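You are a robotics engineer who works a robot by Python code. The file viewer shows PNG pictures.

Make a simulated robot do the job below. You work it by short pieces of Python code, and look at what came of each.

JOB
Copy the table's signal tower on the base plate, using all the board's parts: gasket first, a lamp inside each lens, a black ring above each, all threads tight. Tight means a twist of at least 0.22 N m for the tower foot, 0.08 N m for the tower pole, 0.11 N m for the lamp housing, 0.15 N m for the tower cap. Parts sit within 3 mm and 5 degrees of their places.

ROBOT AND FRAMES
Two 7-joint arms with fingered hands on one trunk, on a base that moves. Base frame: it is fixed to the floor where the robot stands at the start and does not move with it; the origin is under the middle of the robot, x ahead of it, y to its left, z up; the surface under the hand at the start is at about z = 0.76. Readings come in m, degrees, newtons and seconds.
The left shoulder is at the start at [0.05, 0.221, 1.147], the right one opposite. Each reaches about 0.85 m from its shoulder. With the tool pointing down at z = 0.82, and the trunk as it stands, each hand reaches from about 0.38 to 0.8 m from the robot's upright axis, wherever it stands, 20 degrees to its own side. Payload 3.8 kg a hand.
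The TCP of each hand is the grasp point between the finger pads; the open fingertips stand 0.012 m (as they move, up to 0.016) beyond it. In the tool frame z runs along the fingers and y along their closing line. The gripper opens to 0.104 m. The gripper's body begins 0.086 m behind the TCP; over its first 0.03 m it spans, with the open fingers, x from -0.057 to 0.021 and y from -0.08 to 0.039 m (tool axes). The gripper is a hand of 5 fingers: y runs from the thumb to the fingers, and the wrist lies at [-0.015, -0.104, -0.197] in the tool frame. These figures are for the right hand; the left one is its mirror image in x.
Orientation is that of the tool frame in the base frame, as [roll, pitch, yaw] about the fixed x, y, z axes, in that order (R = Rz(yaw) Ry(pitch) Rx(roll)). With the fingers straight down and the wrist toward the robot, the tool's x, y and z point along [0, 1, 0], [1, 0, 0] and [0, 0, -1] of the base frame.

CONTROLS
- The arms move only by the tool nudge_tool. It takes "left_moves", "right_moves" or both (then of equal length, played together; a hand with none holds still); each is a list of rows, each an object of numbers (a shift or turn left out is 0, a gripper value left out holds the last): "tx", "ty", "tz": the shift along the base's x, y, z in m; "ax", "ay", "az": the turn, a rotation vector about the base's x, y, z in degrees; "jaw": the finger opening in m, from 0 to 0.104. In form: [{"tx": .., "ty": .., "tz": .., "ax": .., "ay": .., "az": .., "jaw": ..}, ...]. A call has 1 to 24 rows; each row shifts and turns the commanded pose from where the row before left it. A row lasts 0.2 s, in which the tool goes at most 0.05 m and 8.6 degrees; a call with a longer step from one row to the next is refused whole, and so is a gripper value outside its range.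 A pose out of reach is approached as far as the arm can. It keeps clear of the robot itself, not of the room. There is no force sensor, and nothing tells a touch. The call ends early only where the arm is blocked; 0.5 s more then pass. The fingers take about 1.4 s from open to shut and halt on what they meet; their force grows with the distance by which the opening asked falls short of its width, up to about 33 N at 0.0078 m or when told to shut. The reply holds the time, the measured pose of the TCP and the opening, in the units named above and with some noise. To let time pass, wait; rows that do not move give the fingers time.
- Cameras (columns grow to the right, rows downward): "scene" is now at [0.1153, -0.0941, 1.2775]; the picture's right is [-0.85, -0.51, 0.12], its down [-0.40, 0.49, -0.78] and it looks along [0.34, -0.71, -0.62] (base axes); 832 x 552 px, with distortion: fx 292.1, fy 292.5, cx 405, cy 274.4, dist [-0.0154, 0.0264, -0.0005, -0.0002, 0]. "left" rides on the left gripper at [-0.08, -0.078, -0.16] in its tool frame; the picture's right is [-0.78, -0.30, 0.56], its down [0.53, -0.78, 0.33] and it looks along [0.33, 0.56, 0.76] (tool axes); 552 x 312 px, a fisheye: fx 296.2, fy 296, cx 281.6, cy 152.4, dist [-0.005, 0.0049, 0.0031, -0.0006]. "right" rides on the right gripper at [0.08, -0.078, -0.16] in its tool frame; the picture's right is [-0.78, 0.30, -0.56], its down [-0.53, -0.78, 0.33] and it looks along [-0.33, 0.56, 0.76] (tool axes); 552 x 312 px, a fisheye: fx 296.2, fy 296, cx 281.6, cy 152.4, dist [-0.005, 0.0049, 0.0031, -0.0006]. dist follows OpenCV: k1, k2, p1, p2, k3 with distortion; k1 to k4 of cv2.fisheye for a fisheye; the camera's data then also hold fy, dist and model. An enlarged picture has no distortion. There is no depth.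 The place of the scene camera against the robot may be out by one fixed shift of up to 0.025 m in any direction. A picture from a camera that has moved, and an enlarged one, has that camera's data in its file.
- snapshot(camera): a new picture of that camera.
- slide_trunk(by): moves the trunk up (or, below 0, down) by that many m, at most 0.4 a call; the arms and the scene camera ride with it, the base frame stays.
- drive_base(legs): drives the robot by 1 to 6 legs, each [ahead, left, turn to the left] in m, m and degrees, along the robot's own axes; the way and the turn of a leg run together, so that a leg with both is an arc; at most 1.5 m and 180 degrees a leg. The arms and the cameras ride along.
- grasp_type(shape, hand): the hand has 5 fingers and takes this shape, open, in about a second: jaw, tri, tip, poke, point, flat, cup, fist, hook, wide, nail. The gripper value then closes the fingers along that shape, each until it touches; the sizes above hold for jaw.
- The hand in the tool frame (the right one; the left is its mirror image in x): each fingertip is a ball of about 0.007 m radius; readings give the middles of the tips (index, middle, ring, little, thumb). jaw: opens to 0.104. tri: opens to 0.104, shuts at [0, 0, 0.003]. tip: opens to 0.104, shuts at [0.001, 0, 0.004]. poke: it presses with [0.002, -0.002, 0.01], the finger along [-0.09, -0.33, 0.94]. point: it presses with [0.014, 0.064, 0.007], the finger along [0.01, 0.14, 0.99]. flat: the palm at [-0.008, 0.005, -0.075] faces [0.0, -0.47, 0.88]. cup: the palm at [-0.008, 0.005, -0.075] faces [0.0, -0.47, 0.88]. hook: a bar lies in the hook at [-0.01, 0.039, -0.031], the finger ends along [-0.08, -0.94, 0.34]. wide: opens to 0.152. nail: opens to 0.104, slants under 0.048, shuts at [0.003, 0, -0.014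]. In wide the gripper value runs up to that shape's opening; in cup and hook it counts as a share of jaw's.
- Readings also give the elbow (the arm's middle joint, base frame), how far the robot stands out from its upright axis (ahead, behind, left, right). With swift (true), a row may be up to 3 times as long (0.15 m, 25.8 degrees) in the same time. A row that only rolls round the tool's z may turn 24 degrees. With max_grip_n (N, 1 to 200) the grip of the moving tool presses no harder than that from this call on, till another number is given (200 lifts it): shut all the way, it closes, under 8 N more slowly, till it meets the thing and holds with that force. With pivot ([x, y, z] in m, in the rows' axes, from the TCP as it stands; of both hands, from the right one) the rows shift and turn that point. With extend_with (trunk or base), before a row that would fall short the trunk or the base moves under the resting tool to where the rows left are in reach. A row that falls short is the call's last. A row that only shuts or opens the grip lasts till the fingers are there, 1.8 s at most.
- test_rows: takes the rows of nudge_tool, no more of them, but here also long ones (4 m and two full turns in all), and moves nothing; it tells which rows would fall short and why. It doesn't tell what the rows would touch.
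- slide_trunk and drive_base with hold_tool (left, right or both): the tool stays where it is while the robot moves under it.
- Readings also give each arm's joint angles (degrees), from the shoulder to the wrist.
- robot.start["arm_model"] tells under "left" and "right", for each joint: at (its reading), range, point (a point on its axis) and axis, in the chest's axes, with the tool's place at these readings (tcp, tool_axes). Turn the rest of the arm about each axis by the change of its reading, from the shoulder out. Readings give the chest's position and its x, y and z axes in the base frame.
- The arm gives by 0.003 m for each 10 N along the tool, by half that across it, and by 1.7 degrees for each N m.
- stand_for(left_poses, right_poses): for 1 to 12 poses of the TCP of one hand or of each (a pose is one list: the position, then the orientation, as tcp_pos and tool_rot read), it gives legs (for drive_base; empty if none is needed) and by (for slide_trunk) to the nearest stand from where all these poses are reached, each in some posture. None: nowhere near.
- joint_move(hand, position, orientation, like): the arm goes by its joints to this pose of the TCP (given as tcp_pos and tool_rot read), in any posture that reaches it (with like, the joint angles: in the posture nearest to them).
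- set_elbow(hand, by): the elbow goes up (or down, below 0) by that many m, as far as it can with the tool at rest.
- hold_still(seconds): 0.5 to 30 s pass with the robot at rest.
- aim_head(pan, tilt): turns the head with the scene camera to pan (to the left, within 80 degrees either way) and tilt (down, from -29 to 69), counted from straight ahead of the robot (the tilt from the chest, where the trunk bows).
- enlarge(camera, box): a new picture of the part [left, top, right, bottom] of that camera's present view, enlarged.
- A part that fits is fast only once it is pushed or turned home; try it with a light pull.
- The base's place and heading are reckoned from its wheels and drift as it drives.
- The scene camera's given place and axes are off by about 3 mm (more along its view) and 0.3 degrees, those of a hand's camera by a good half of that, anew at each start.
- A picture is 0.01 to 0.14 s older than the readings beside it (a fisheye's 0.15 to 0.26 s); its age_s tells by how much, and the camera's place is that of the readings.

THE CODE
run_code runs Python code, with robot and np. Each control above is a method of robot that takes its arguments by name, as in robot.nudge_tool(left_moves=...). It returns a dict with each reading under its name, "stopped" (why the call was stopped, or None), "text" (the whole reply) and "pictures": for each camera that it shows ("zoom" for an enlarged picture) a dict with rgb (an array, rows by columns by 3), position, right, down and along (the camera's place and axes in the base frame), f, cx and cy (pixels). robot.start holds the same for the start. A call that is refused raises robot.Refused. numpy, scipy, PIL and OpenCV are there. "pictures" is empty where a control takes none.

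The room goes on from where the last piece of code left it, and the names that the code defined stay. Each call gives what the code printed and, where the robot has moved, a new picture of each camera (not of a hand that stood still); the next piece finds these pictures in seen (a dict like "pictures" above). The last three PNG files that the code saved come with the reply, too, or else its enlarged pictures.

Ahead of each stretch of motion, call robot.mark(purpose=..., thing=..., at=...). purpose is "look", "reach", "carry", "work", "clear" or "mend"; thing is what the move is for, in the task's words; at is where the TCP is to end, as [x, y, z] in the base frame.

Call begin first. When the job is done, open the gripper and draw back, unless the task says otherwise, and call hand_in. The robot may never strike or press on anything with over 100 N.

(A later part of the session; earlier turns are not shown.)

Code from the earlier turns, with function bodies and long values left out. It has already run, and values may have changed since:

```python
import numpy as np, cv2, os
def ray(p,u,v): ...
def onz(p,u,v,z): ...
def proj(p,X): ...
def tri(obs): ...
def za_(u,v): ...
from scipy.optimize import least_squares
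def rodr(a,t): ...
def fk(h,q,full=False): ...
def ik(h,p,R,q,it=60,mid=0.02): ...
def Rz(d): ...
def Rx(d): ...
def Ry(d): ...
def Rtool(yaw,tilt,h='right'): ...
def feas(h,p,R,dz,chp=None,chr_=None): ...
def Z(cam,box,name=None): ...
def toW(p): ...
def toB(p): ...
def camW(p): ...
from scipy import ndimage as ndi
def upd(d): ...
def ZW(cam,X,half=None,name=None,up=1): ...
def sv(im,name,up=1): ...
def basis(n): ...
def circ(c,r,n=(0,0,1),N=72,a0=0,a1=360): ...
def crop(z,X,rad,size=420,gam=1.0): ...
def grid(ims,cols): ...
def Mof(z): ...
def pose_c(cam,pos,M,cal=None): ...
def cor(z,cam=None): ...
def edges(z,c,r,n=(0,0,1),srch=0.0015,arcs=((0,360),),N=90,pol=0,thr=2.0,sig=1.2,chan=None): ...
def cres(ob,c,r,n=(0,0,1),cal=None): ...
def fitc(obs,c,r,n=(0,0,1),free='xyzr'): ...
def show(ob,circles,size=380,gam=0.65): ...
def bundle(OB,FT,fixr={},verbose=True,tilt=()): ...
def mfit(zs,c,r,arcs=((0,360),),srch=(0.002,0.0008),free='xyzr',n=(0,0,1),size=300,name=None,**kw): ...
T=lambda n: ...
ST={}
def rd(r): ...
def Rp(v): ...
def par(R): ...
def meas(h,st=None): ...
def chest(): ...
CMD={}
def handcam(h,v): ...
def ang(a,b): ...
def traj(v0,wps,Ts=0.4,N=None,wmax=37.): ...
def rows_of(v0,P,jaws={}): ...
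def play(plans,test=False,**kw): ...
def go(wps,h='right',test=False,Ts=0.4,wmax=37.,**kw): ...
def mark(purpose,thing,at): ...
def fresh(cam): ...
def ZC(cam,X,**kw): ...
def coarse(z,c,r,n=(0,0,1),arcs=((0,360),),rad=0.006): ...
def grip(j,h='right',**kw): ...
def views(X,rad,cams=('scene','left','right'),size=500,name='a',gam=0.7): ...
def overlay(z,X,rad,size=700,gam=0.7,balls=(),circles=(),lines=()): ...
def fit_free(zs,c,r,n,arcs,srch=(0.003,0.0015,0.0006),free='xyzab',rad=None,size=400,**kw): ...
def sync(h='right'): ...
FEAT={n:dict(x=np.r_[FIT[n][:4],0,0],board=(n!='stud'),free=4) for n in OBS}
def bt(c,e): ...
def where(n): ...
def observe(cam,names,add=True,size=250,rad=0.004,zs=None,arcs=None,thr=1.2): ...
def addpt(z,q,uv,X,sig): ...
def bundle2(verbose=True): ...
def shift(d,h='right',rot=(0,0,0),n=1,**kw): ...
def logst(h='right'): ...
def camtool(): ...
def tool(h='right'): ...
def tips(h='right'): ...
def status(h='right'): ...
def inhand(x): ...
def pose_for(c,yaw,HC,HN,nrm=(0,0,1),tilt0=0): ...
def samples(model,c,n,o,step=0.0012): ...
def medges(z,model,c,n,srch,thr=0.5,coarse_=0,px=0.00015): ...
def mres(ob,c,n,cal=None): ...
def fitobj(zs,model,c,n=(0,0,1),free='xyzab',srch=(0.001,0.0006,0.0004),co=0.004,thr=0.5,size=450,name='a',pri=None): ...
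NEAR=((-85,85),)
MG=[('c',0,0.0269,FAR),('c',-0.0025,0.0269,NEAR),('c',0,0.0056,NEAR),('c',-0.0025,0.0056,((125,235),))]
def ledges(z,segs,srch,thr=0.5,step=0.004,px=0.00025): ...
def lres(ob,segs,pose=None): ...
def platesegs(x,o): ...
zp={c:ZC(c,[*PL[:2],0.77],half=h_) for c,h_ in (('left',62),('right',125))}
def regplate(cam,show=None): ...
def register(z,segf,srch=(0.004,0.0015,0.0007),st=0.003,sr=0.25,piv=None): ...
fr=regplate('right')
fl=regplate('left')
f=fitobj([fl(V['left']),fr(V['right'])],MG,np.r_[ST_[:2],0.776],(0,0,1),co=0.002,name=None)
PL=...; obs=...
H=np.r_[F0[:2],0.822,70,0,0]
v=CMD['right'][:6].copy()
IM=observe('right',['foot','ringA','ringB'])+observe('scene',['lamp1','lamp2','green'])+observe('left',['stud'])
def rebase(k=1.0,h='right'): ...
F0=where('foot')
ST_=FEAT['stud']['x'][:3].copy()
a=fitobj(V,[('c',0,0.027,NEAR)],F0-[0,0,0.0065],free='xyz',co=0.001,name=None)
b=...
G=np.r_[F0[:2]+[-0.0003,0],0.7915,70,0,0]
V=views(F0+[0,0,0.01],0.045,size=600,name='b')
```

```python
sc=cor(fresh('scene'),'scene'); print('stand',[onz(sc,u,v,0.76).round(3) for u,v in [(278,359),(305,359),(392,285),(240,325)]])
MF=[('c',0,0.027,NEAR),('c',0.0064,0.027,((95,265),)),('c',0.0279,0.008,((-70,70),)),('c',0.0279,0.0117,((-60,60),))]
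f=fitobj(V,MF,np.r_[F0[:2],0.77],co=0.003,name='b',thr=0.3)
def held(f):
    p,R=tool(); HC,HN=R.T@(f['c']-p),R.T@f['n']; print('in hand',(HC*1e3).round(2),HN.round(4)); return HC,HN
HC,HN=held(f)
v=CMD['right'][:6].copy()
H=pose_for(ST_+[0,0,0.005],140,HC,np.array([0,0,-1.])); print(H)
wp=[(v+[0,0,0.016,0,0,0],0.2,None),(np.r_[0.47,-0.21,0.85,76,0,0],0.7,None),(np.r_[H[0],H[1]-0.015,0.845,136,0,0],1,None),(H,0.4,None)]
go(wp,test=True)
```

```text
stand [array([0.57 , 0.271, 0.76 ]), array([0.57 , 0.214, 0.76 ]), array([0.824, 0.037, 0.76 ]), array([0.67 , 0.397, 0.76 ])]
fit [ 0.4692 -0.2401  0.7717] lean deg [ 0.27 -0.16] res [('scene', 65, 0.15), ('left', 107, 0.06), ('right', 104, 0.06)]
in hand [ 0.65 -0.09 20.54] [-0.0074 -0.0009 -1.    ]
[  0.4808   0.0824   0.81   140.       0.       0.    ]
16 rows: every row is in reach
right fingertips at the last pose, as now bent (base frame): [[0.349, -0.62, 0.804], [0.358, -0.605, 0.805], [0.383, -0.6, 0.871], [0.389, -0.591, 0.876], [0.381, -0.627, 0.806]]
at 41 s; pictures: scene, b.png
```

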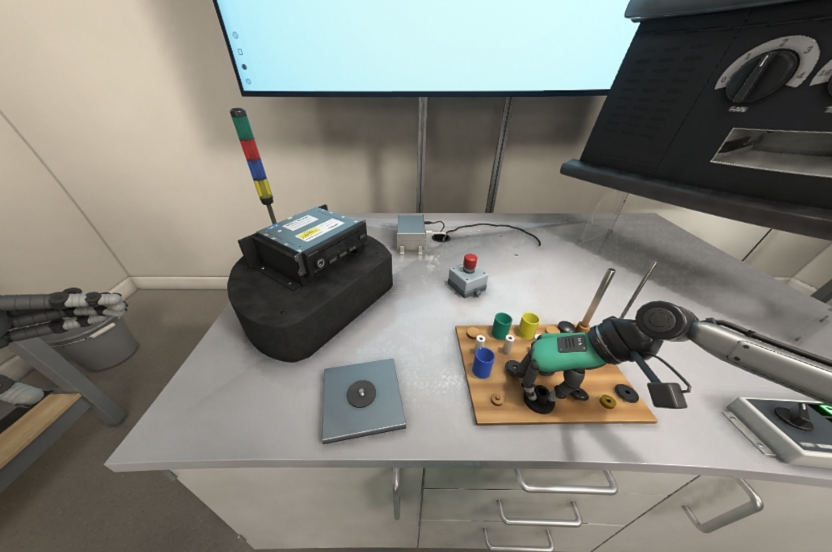

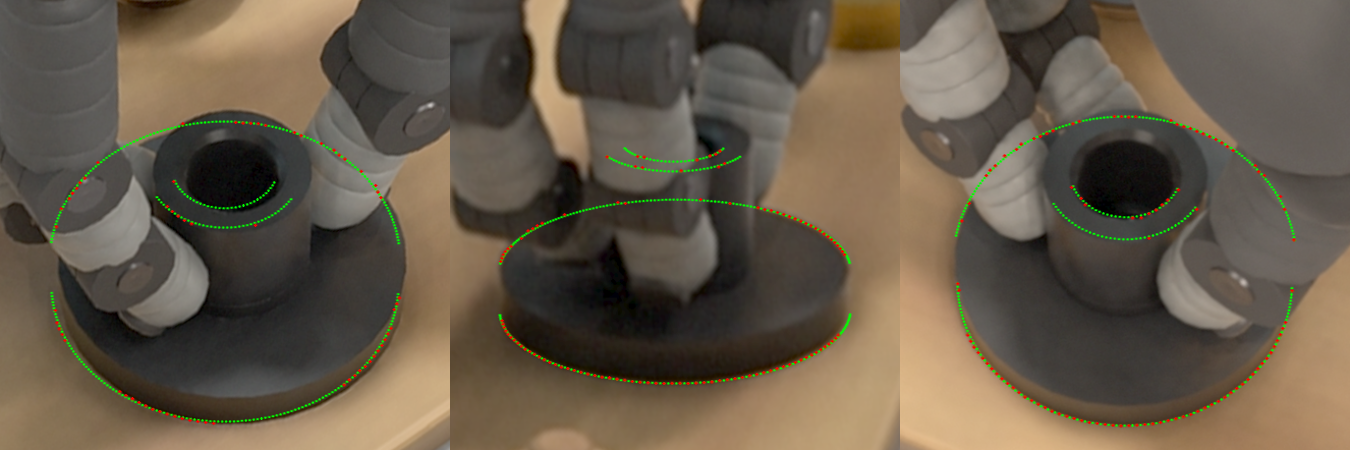

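```python
VS={'scene':0.0002,'left':0.0004,'right':0.0007}
def fitobj(zs,model,c,n=(0,0,1),free='xyzab',srch=(0.001,0.0006,0.0004),co=0.004,thr=0.4,size=450,name='a',pri=None,vs=None):
    zs=list(zs.values()) if isinstance(zs,dict) else zs; ms=model if isinstance(model,tuple) else (model,)*len(zs)
    x=np.r_[c,n[0]/n[2],n[1]/n[2]]; x00=x.copy(); idx=['xyzab'.index(k) for k in free]; sc=np.array([1e-3]*3+[.03,.03]); K=len(idx)
    pri=np.array([.02,.02,.02,.3,.3]) if pri is None else np.array(pri)
    sv_=np.repeat([(vs or VS)[z['cam']] if len(zs)>1 else 1e-5 for z in zs],3); D=np.zeros(3*len(zs))
    for it,s_ in enumerate(srch):
        obs=[medges(z,m,x[:3]+D[3*i:3*i+3],np.r_[x[3:],1],s_,thr,coarse_=co if it==0 else 0) for i,(z,m) in enumerate(zip(zs,ms))]
        def f(v,k):
            y=x.copy(); y[idx]=v[:K]; e=np.concatenate([mres(o,y[:3]+v[K+3*i:K+3*i+3],np.r_[y[3:],1]) for i,o in enumerate(obs)])/k
            return np.r_[0.6*np.sign(e)*np.sqrt(np.log1p(e*e)),(y-x00)/pri,v[K:]/sv_*min(1,0.0003/k)]
        v=np.r_[x[idx],D]
        for k in ((0.002,0.0005,0.0002) if it==0 else (0.0002,)): v=least_squares(f,v,x_scale=np.r_[sc[idx],sv_],args=(k,)).x
        x[idx]=v[:K]; D=v[K:]
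    nn=np.r_[x[3:],1]; nn/=np.linalg.norm(nn); ims=[]; D=D.reshape(-1,3)
    for o,m,d in zip(obs,ms,D):
        q=o['q']; k=size/q['rgb'].shape[0]; im=cv2.resize((255*(q['rgb']/255.)**0.6).astype(np.uint8),(size,size),interpolation=cv2.INTER_AREA)
        for p in proj(q,samples(m,x[:3]+d,nn,q['position'],0.0006)[0]): cv2.circle(im,tuple(np.round((p+.5)*k*16-8).astype(int)),10,(0,255,0),-1,cv2.LINE_AA,4)
        for p in o['uv']: cv2.circle(im,tuple(np.round((p+.5)*k*16-8).astype(int)),16,(255,0,0),-1,cv2.LINE_AA,4)
        ims.append(im)
    if name: sv(grid(ims,len(ims)),name)
    print('fit',x[:3].round(4),'lean deg',np.degrees(np.arctan(x[3:])).round(2),' | '.join(f"{o['cam']} n{len(o['I'])} r{np.median(np.abs(mres(o,x[:3]+d,nn)))*1e3:.2f} d{(d*1e3).round(1)}" for o,d in zip(obs,D) if len(o['I'])))
    return dict(c=x[:3].copy(),n=nn,obs=obs,ims=ims,D={z['cam']:d for z,d in zip(zs,D)})
def held(f):
    p,R=tool(); HC,HN=R.T@(f['c']+f['D'].get('right',0)-p),R.T@f['n']; print('in hand',(HC*1e3).round(2),HN.round(4)); return HC,HN
f=fitobj(V,MF,np.r_[F0[:2],0.77],co=0.003,name='b',thr=0.3); HC,HN=held(f)
mark('carry','tower foot',H)
go(wp); print(np.array(ST['right_fingertips'])[[0,1,4]])
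V=views(ST_+[0,0,0.012],0.045,size=600,name='c')
p,R=tool(); f=fitobj(V,MF,p+R@HC,R@HN,co=0.004,name='a',thr=0.3); HC,HN=held(f); print('off',(f['c']-ST_)*1e3)
```

```text
fit [ 0.4691 -0.2412  0.7707] lean deg [-0.23  0.17] scene n124 r0.06 d[-0.2 -0.1 -0.1] | left n115 r0.06 d[ 0.7 -0.2  0.5] | right n117 r0.07 d[0.5 1.2 0.1]
in hand [ 0.3   0.18 21.42] [ 0.0027  0.0016 -1.    ]
right t 44.9 pos [0.4817 0.0802 0.8095] par [140.28  -0.06   0.15] err mm [ 0.9 -2.1 -0.4] deg [-0.05 -0.15  0.28] gap 0.0134 q [ 74  -1 -70  47  95 -91 -96] stopped: None
[[ 0.0082  0.013   0.0046]
 [-0.0091  0.0127  0.0041]
 [ 0.001  -0.0182  0.0037]]
fit [0.4831 0.0786 0.788 ] lean deg [-3.17 -0.55] scene n123 r0.08 d[-0.   0.1 -0. ] | left n123 r0.09 d[ 0.5 -0.   0.3] | right n88 r0.13 d[-1.2 -0.8 -0.6]
in hand [ 1.76 -1.67 22.17] [ 0.0416  0.0339 -0.9986]
off [ 2.6666 -3.1981  3.5802]
at 45 s; pictures: scene, right, b.png, c.png, a.png
```

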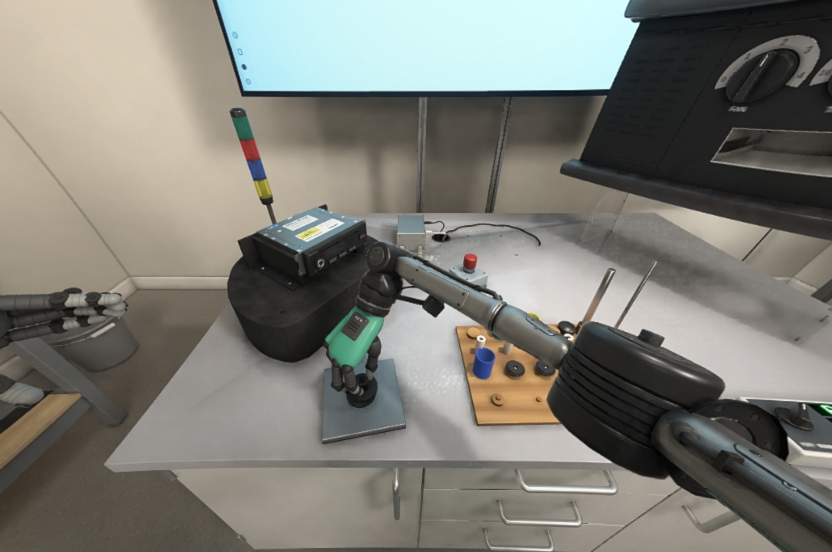

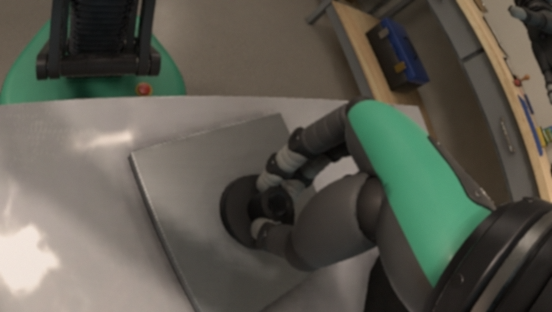

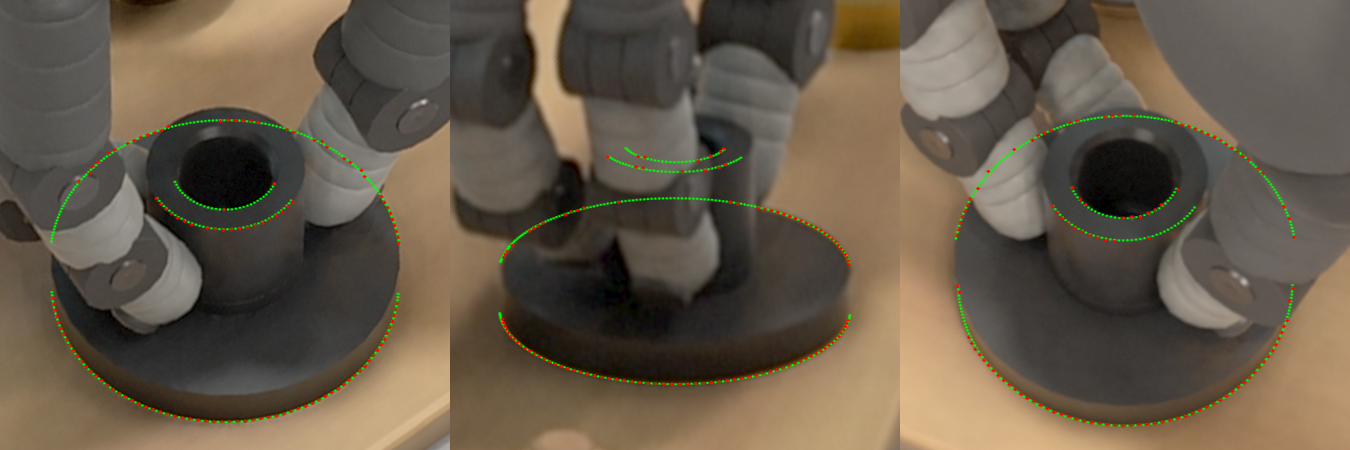

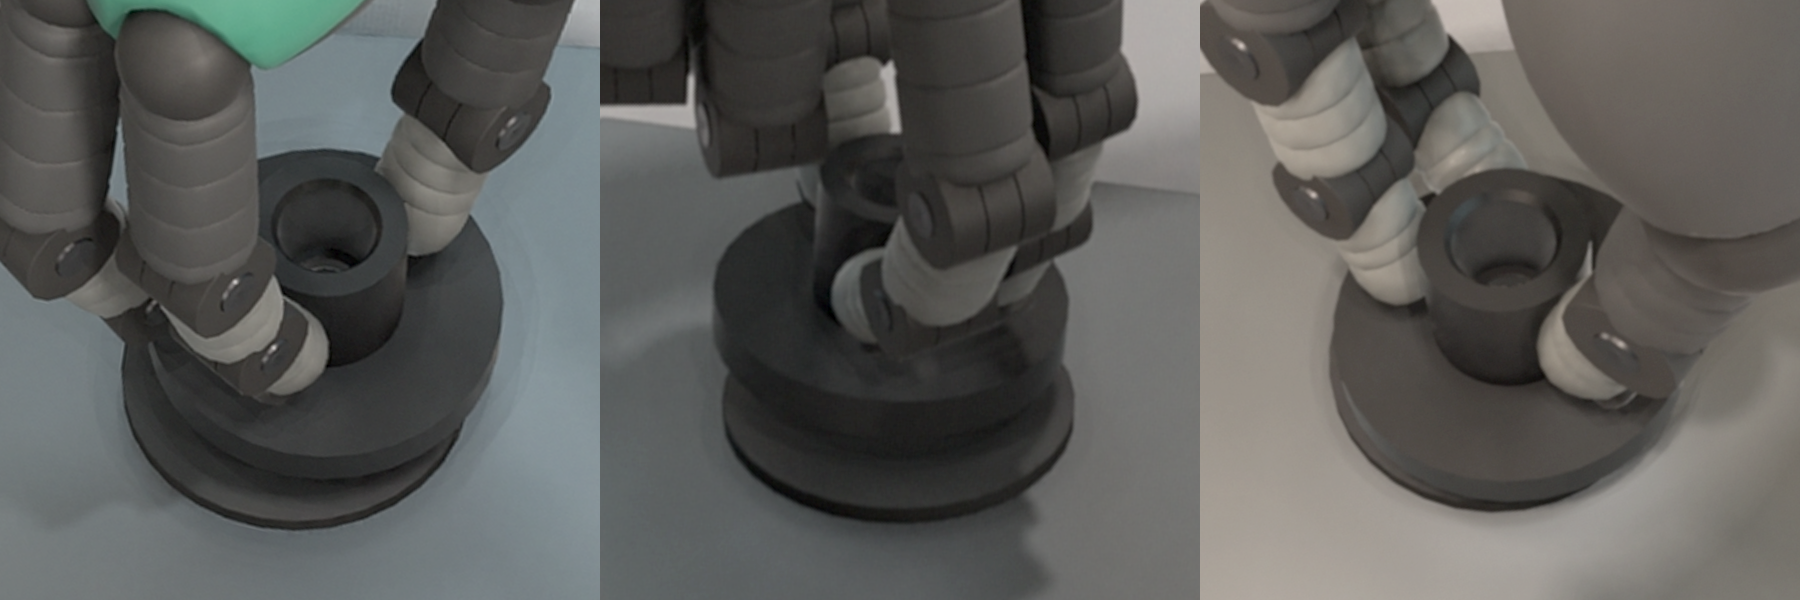

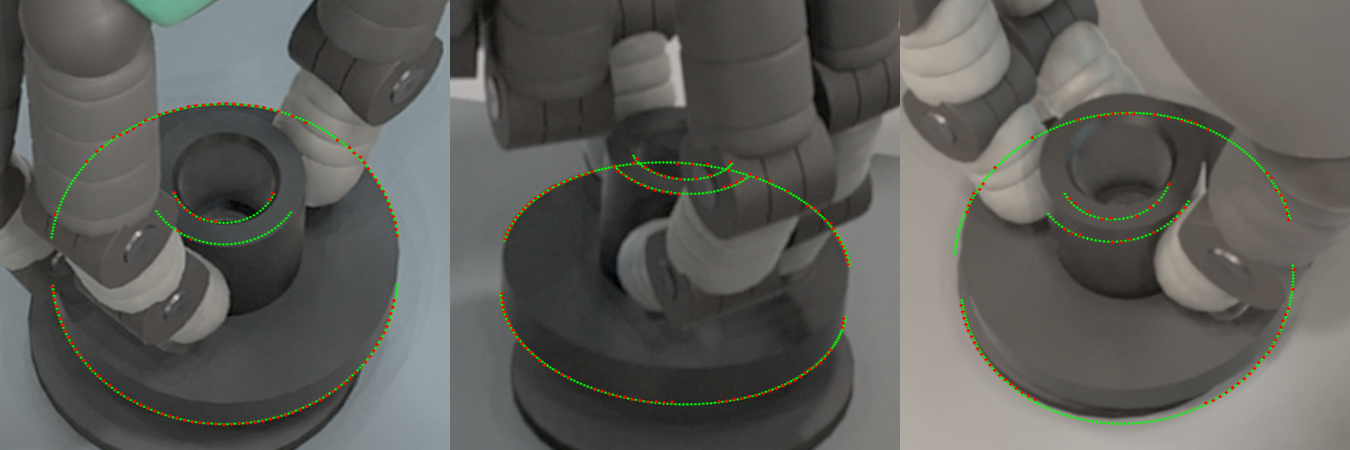

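```python
MFb=[('c',0,0.027,NEAR),('c',0.0064,0.027,((95,265),(-60,60))),('c',0.0279,0.008,((-70,70),)),('c',0.0279,0.0117,((-60,60),)),('s',0.0117,0.008,0.026)]
f1=fitobj([V['right']],MFb,p+R@np.array([0.0003,0.0002,0.0214]),(0,0,1),co=0,srch=(0.0008,0.0005,0.0004),name=None,thr=0.3); HC,HN=held(f1)
fl=regplate('left'); fr=regplate('right')
f2=fitobj([V['scene'],fl(V['left'])],MFb,f['c'],(0,0,1),co=0.002,name=None,thr=0.3)
f3=fitobj([fr(V['right'])],MFb,f2['c'],f2['n'],co=0.001,srch=(0.0008,0.0005,0.0004),name=None,thr=0.3)
g=fitobj([V['scene'],fl(V['left'])],[('c',-0.0025,0.0269,((-60,60),))],np.r_[ST_[:2],0.7763],free='xy',co=0.002,name=None)
sv(grid(f1['ims']+f2['ims']+f3['ims']+g['ims'],3),'a')
```

```text
fit [0.4824 0.0804 0.7881] lean deg [-1.82 -1.38] right n172 r0.10 d[ 0. -0. -0.]
in hand [-0.54 -0.31 21.46] [ 0.0376  0.0065 -0.9993]
reg left [-0.13  0.17 -0.22] [ 0.09   0.054 -0.029] n [29 28  2 25] res 0.07
reg right [-0.39 -1.11  0.7 ] [-0.028 -0.01  -0.1  ] n [16 19 31 34] res 0.23
fit [0.4834 0.0787 0.7871] lean deg [-2.18 -0.83] scene n160 r0.09 d[0. 0. 0.] | left n131 r0.12 d[-0.1 -0.1 -0.1]
fit [0.4822 0.0797 0.788 ] lean deg [-3.06 -1.66] right n191 r0.12 d[-0.  0.  0.]
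fit [0.4804 0.0824 0.7763] lean deg [0. 0.] scene n47 r0.03 d[0.1 0.1 0.1] | left n47 r0.04 d[-0.3 -0.2  0.1]
at 45 s; pictures: a.png
```

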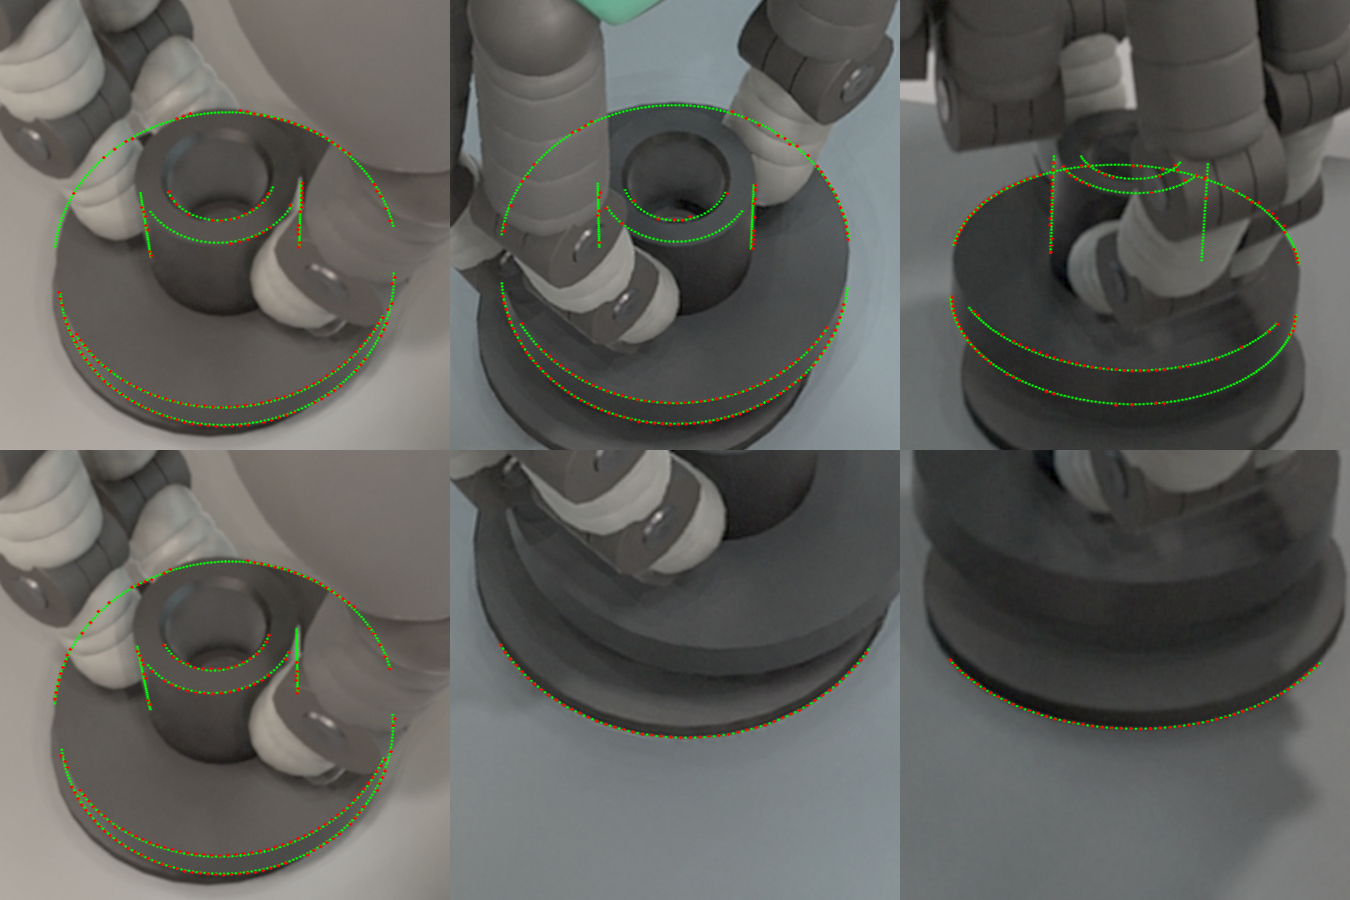

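```python
def corrected(c,n,c1,n1=(0,0,1),h='right'):
    """command pose that takes the held part from (c,n) to (c1,n1)"""
    n=np.array(n,float)/np.linalg.norm(n); n1=np.array(n1,float)/np.linalg.norm(n1); w=np.cross(n,n1); s=np.linalg.norm(w)
    dR=np.eye(3) if s<1e-9 else rodr(w/s,np.arcsin(s))
    v=CMD[h][:6]; p=tool(h)[0]; e=par(dR@Rp(v)); e[0]+=360*np.round((v[3]-e[0])/360)
    return np.r_[v[:3]+(np.array(c1)+dR@(p-np.array(c))-p),e]
AX=np.array([0.4805,0.0820])
nn=np.array([-0.040,-0.017,1])
H=corrected([0.4830,0.0790,0.7875],nn,[*AX,0.7855]); print(H-CMD['right'][:6])
go([(H,0.2,None)],Ts=0.25)
V=views(ST_+[0,0,0.012],0.045,size=600,name=None); fl=regplate('left'); fr=regplate('right')
f=fitobj([V['scene'],fl(V['left']),fr(V['right'])],MFb,[*AX,0.7855],(0,0,1),co=0,srch=(0.0012,0.0007,0.0004),thr=0.3,size=600); HC,HN=held(f); print('off',(f['c']-[*AX,0.7844])*1e3)
```

```text
[-0.0016  0.0034 -0.002   0.0219  2.2178 -1.1294]
right t 45.8 pos [0.4805 0.0833 0.8064] par [140.24   1.77  -0.84] err mm [ 1.3 -2.4 -1.6] deg [ 0.15 -0.51  0.23] gap 0.0134 q [ 77  -4 -75  41 101 -91 -98] stopped: None
reg left [-0.12  0.16 -0.23] [ 0.09   0.061 -0.014] n [31 28  2 24] res 0.08
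reg right [-0.05 -0.21  1.54] [-0.031 -0.064  0.057] n [20 13 23 27] res 0.07
fit [0.4813 0.0824 0.785 ] lean deg [-1.55 -0.93] scene n196 r0.08 d[ 0.  -0.1 -0.1] | left n166 r0.12 d[ 0.1  0.1 -0.1] | right n130 r0.06 d[-0.6  0.6  0.9]
in hand [-0.44 -0.6  20.45] [ 0.0607  0.025  -0.9978]
off [0.7724 0.4425 0.6468]
at 46 s; pictures: scene, right, a.png
```

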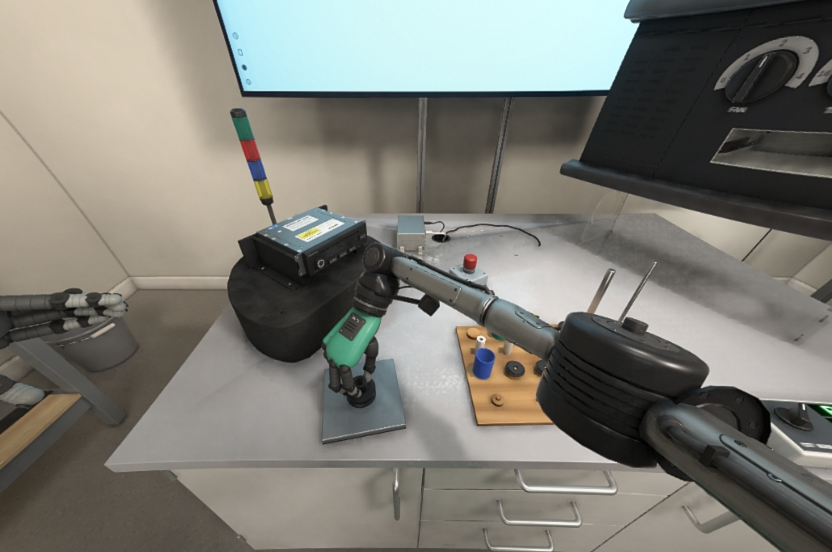

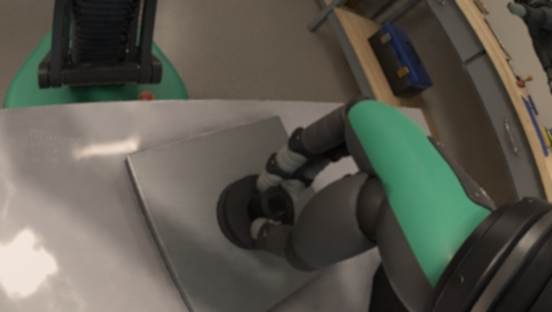

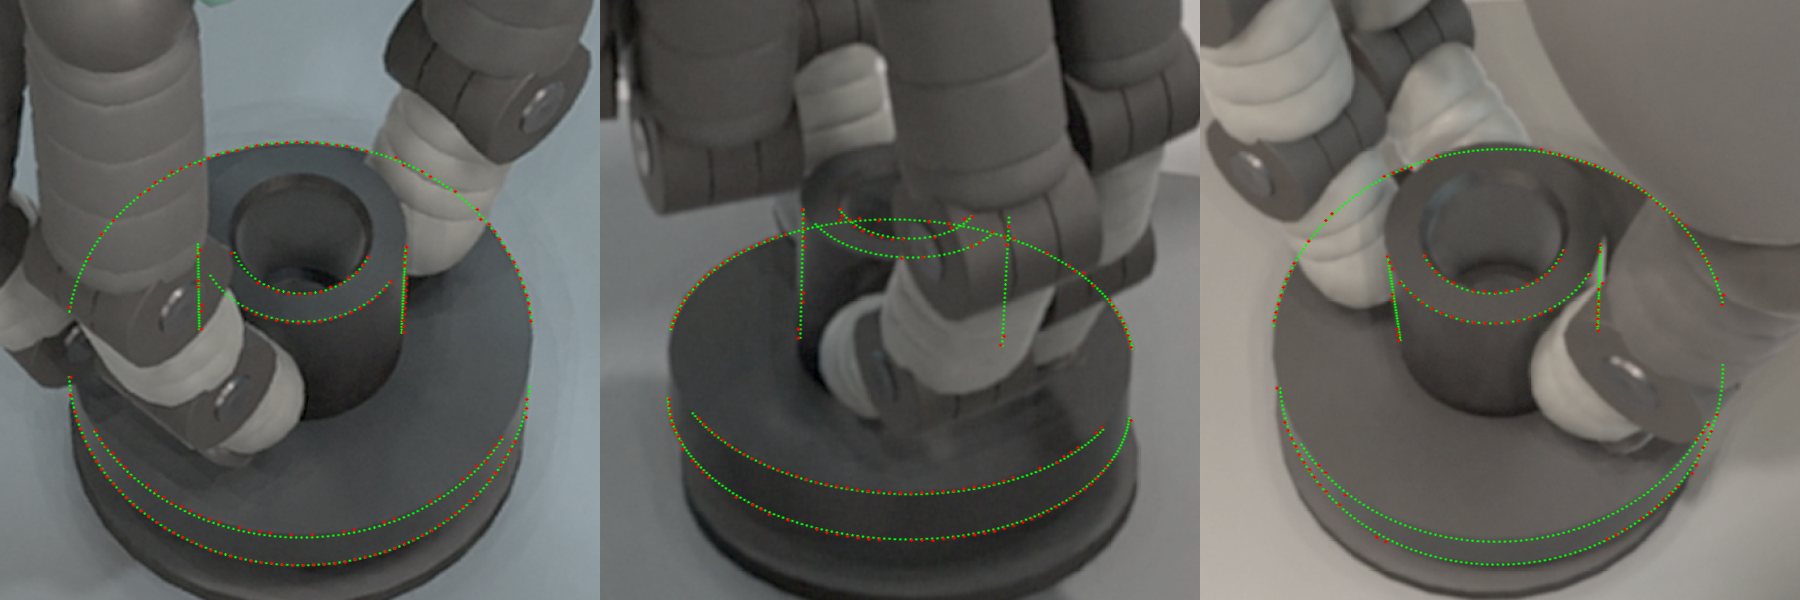

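```python
H=corrected(f['c'],f['n']+[0.012,0.008,0],[AX[0]+0.0002,AX[1]+0.0001,0.7805]); print(H-CMD['right'][:6])
go([(H,0.08,None)],Ts=0.25)
def lookfoot(z0,name='a'):
    global V,f
    V=views([*AX,z0+0.012],0.045,size=600,name=None); fl=regplate('left'); fr=regplate('right')
    f=fitobj([V['scene'],fl(V['left']),fr(V['right'])],MFb,[*AX,z0],(0,0,1),co=0.0,srch=(0.0015,0.0008,0.0004),thr=0.3,size=600,name=name); held(f); print('off',(f['c']-[*AX,0.7763])*1e3)
    print(np.array(ST['right_fingertips'])[[0,1,4]])
lookfoot(0.7815)
```

```text
[-0.0003 -0.0002 -0.0045  0.0167  0.9147 -0.3573]
right t 46.9 pos [0.4788 0.0842 0.8023] par [140.2    2.67  -1.22] err mm [-0.1 -1.3 -1.2] deg [ 0.19 -0.5   0.17] gap 0.0134 q [ 79  -5 -81  38 107 -90 -99] stopped: None
reg left [-0.1   0.12 -0.19] [ 0.073  0.051 -0.018] n [26 30  2 23] res 0.09
reg right [ 0.75 -1.59  2.06] [-0.085 -0.051  0.066] n [22 13 23 27] res 0.08
fit [0.4801 0.0819 0.7818] lean deg [-0.09 -0.61] scene n196 r0.10 d[ 0.1 -0.1 -0. ] | left n163 r0.13 d[-0.2  0.1 -0. ] | right n177 r0.12 d[-0.8  0.7  0.2]
in hand [-0.08 -1.9  20.29] [ 0.0558  0.0157 -0.9983]
off [-0.3758 -0.0664  5.4855]
[[ 0.0082  0.013   0.0046]
 [-0.0091  0.0127  0.0041]
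 [ 0.0004 -0.0174  0.0023]]
at 47 s; pictures: scene, right, a.png
```

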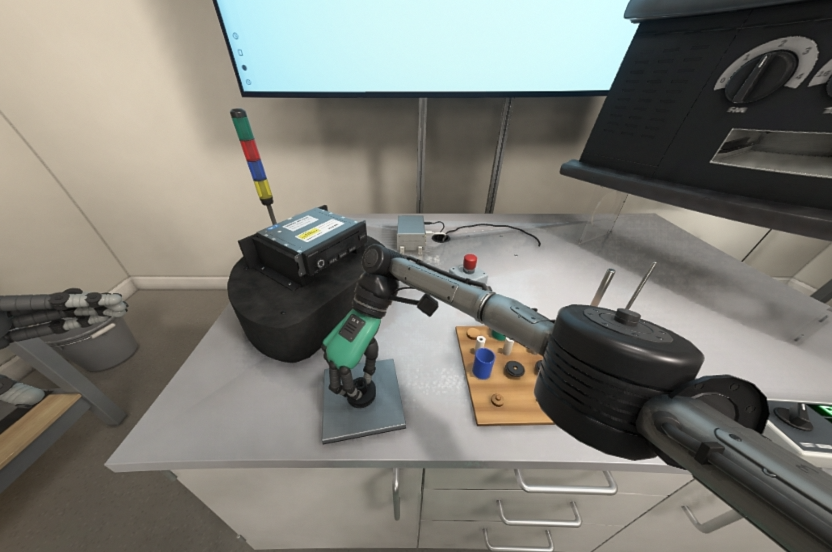

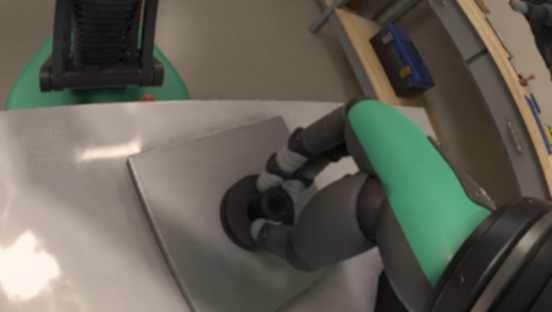

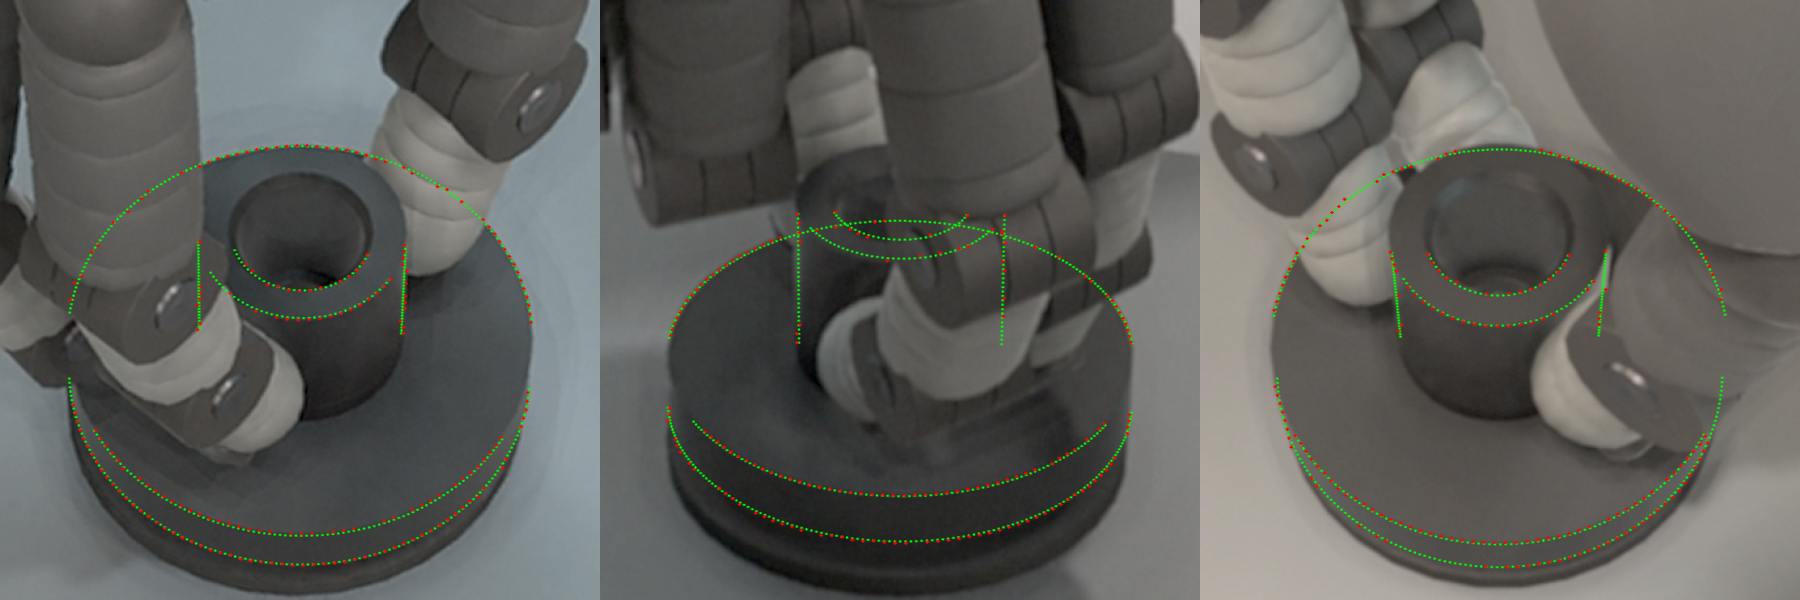

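```python
def turn_plan(yaw1,dz,ax_cmd0,ax_cmd1,step=8.3,v0=None,tl=None):
    """turn about the vertical through ax_cmd (in command coordinates), which blends from ax_cmd0 to ax_cmd1"""
    v=(CMD['right'][:6] if v0 is None else v0).copy(); D=yaw1-v[3]; n=int(np.ceil(abs(D)/step))+1
    w=np.ones(n); w[0]=w[-1]=0.5; s=np.cumsum(w)/w.sum(); r0=np.r_[v[:2]-ax_cmd0,0]; P=[]
    for k in s:
        a=np.array(ax_cmd0)+(np.array(ax_cmd1)-ax_cmd0)*min(1,k*1.6)
        t=v[4:] if tl is None else v[4:]+(np.array(tl)-v[4:])*k
        P.append(np.r_[a+(Rz(D*k)@r0)[:2],v[2]+dz*k,v[3]+D*k,t])
    return np.array(P),{}
print(CMD['right'])
pl=turn_plan(-35,-0.0025,CMD['right'][:2].copy(),AX+[0,0.0006])
play({'right':pl},test=True)
```

```text
[  0.4789   0.0856   0.8034 140.0385   3.1324  -1.4867   0.104 ]
23 rows: every row is in reach
right fingertips at the last pose, as now bent (base frame): [[0.381, -0.615, 0.796], [0.374, -0.632, 0.796], [0.35, -0.643, 0.863], [0.343, -0.653, 0.867], [0.349, -0.612, 0.797]]
at 47 s; pictures: scene
```

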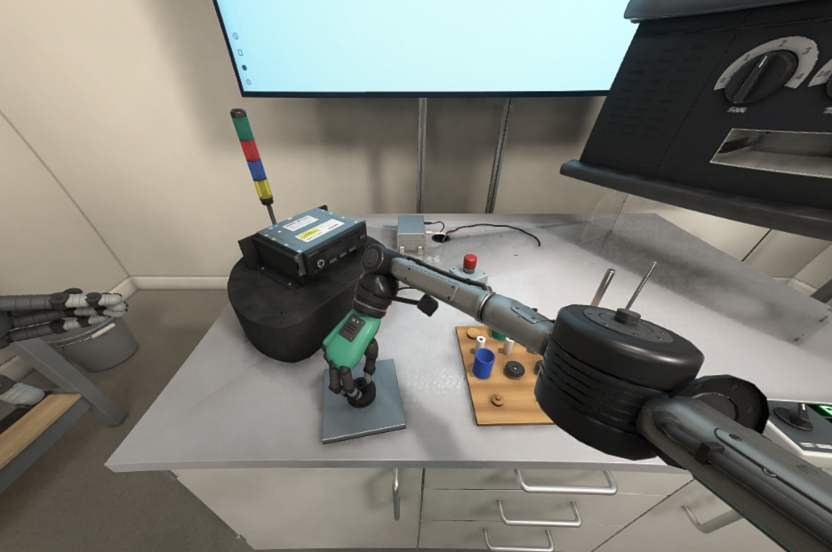

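```python
mark('work','tower foot',pl[0][-1])
play({'right':pl},max_grip_n=10)
lookfoot(0.7795)
```

```text
right t 51.8 pos [0.481  0.0819 0.8016] par [-35.22   3.06  -1.47] err mm [ 0.5 -0.7  0.7] deg [-0.05  0.06 -0.22] gap 0.013 q [  68    2  -85   85   24 -105  113] stopped: None
reg left [-0.23  0.25 -0.21] [ 0.068  0.075 -0.033] n [34 29  1 27] res 0.13
reg right [-1.13  0.55  2.51] [-0.002  0.119  0.526] n [20 17 17 13] res 0.29
fit [0.48   0.0819 0.7811] lean deg [ 0.4  -0.03] scene n155 r0.11 d[ 0.1 -0.2  0. ] | left n151 r0.12 d[-0.4 -0.  -0.1] | right n134 r0.13 d[-0.4  2.  -0.3]
in hand [-0.21 -2.77 20.8 ] [ 0.0569  0.0317 -0.9979]
off [-0.4795 -0.1145  4.7721]
[[ 0.0092  0.0111  0.0051]
 [-0.0081  0.0129  0.004 ]
 [ 0.0004 -0.0174  0.0023]]
at 52 s; pictures: scene, right, a.png
```

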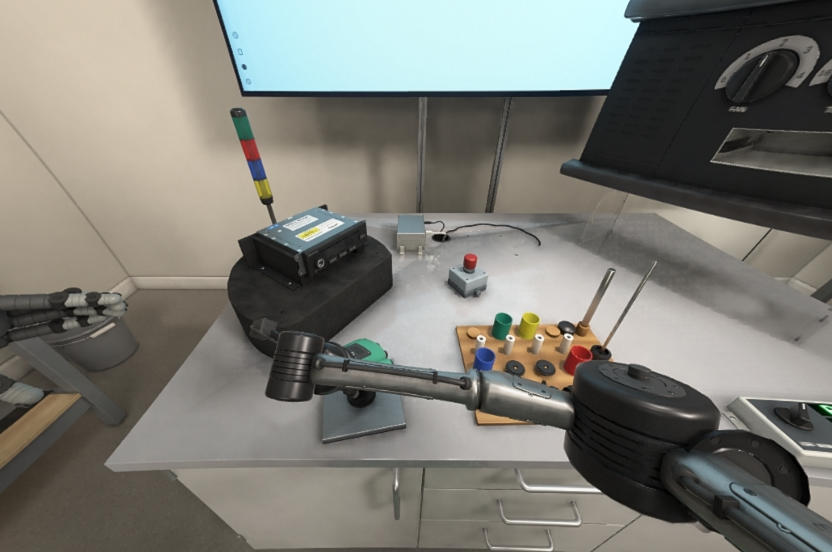

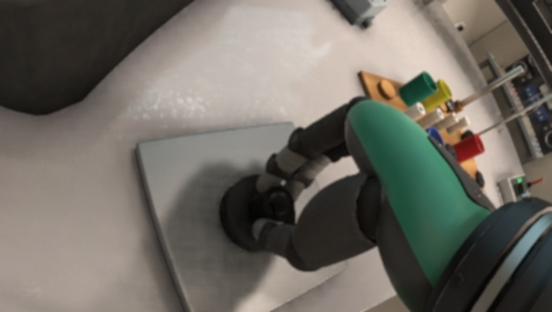

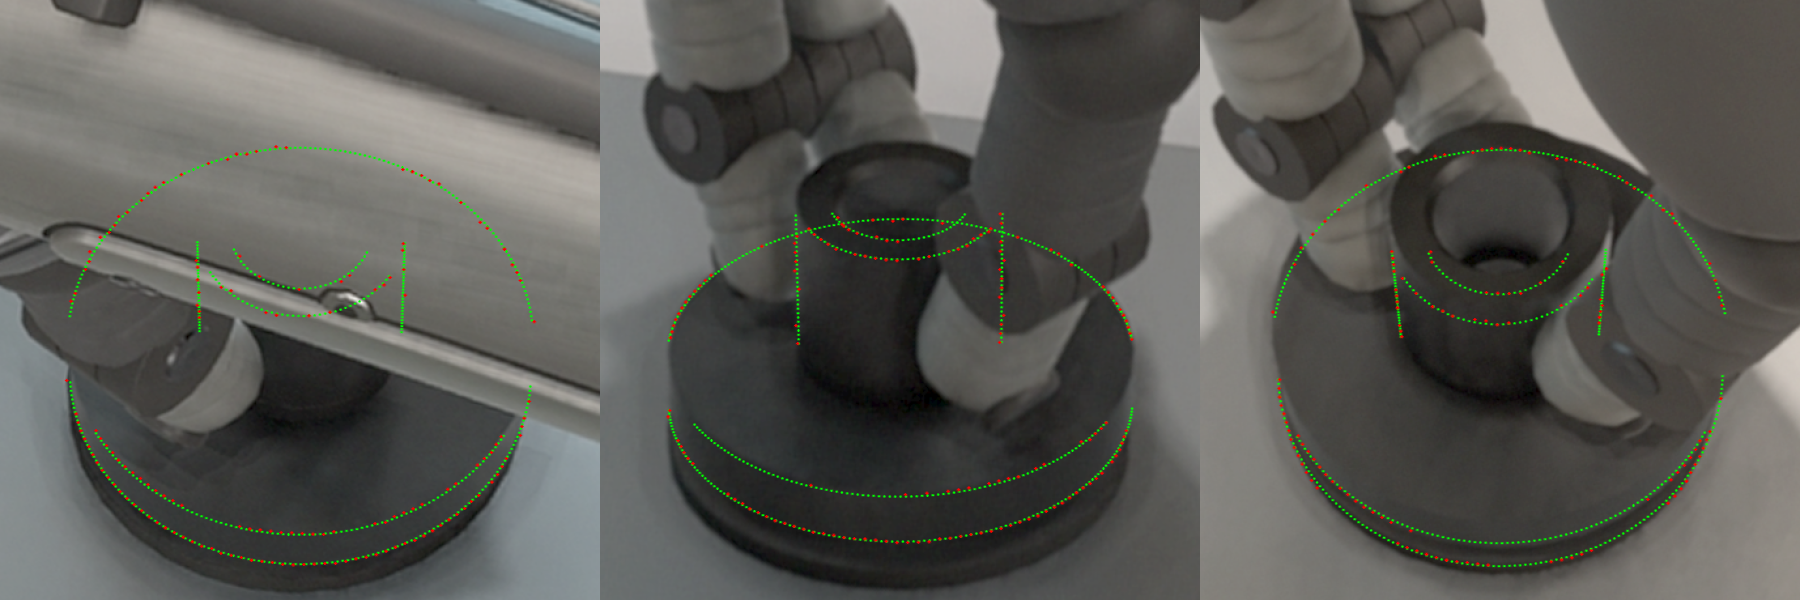

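```python
def enh(im,lo=1,hi=80):
    g=cv2.GaussianBlur(im,(0,0),1.2).astype(float); a,b=np.percentile(g,[lo,hi]); return (255*np.clip((g-a)/(b-a),0,1)**0.8).astype(np.uint8)
def gapview(c,z0,rad=0.034,size=800):
    z=ZC(c,[*AX,z0]); q=crop(cor(z),[*AX,z0],rad,size); return enh(q['rgb']),q
ims=[gapview(c,0.785)[0] for c in ('scene','left')]; sv(grid(ims,2),'a')
def nearprofile(c,r,z0,z1,arc=35):
    """brightness along the height of a cylinder of radius r round the tower axis, on the side facing the camera"""
    z=cor(ZC(c,[*AX,(z0+z1)/2])); o=z['position']; a0=np.arctan2(o[1]-AX[1],o[0]-AX[0]); zs=np.arange(z0,z1,0.0001); t=a0+np.radians(np.linspace(-arc,arc,60))
    P=np.stack(np.broadcast_arrays(AX[0]+r*np.cos(t)[None],AX[1]+r*np.sin(t)[None],zs[:,None]),2); uv=proj(z,P.reshape(-1,3))
    g=ndi.map_coordinates(z['rgb'].astype(float).mean(2),[uv[:,1],uv[:,0]],order=1).reshape(len(zs),-1).mean(1)
    d=ndi.gaussian_filter1d(g,2,order=1); from scipy.signal import find_peaks
    pk,_=find_peaks(np.abs(d),height=0.08); print(c,[(round(zs[i]*1e3,1),round(d[i]*10,1)) for i in pk]); return zs,g
for c in ('scene','left'): nearprofile(c,0.027,0.770,0.795)
```

```text
scene [(np.float64(770.5), np.float64(-4.0)), (np.float64(772.1), np.float64(-1.9)), (np.float64(774.0), np.float64(-16.2)), (np.float64(775.6), np.float64(1.0)), (np.float64(776.1), np.float64(1.1)), (np.float64(777.0), np.float64(-1.3)), (np.float64(778.7), np.float64(-1.3)), (np.float64(780.3), np.float64(5.3)), (np.float64(787.3), np.float64(2.7))]
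left [(np.float64(771.6), np.float64(-3.6)), (np.float64(772.4), np.float64(-3.8)), (np.float64(775.4), np.float64(-21.2)), (np.float64(776.7), np.float64(1.2)), (np.float64(778.0), np.float64(3.8)), (np.float64(779.5), np.float64(-3.6)), (np.float64(782.5), np.float64(3.8)), (np.float64(789.3), np.float64(2.8))]
at 52 s; pictures: a.png
```

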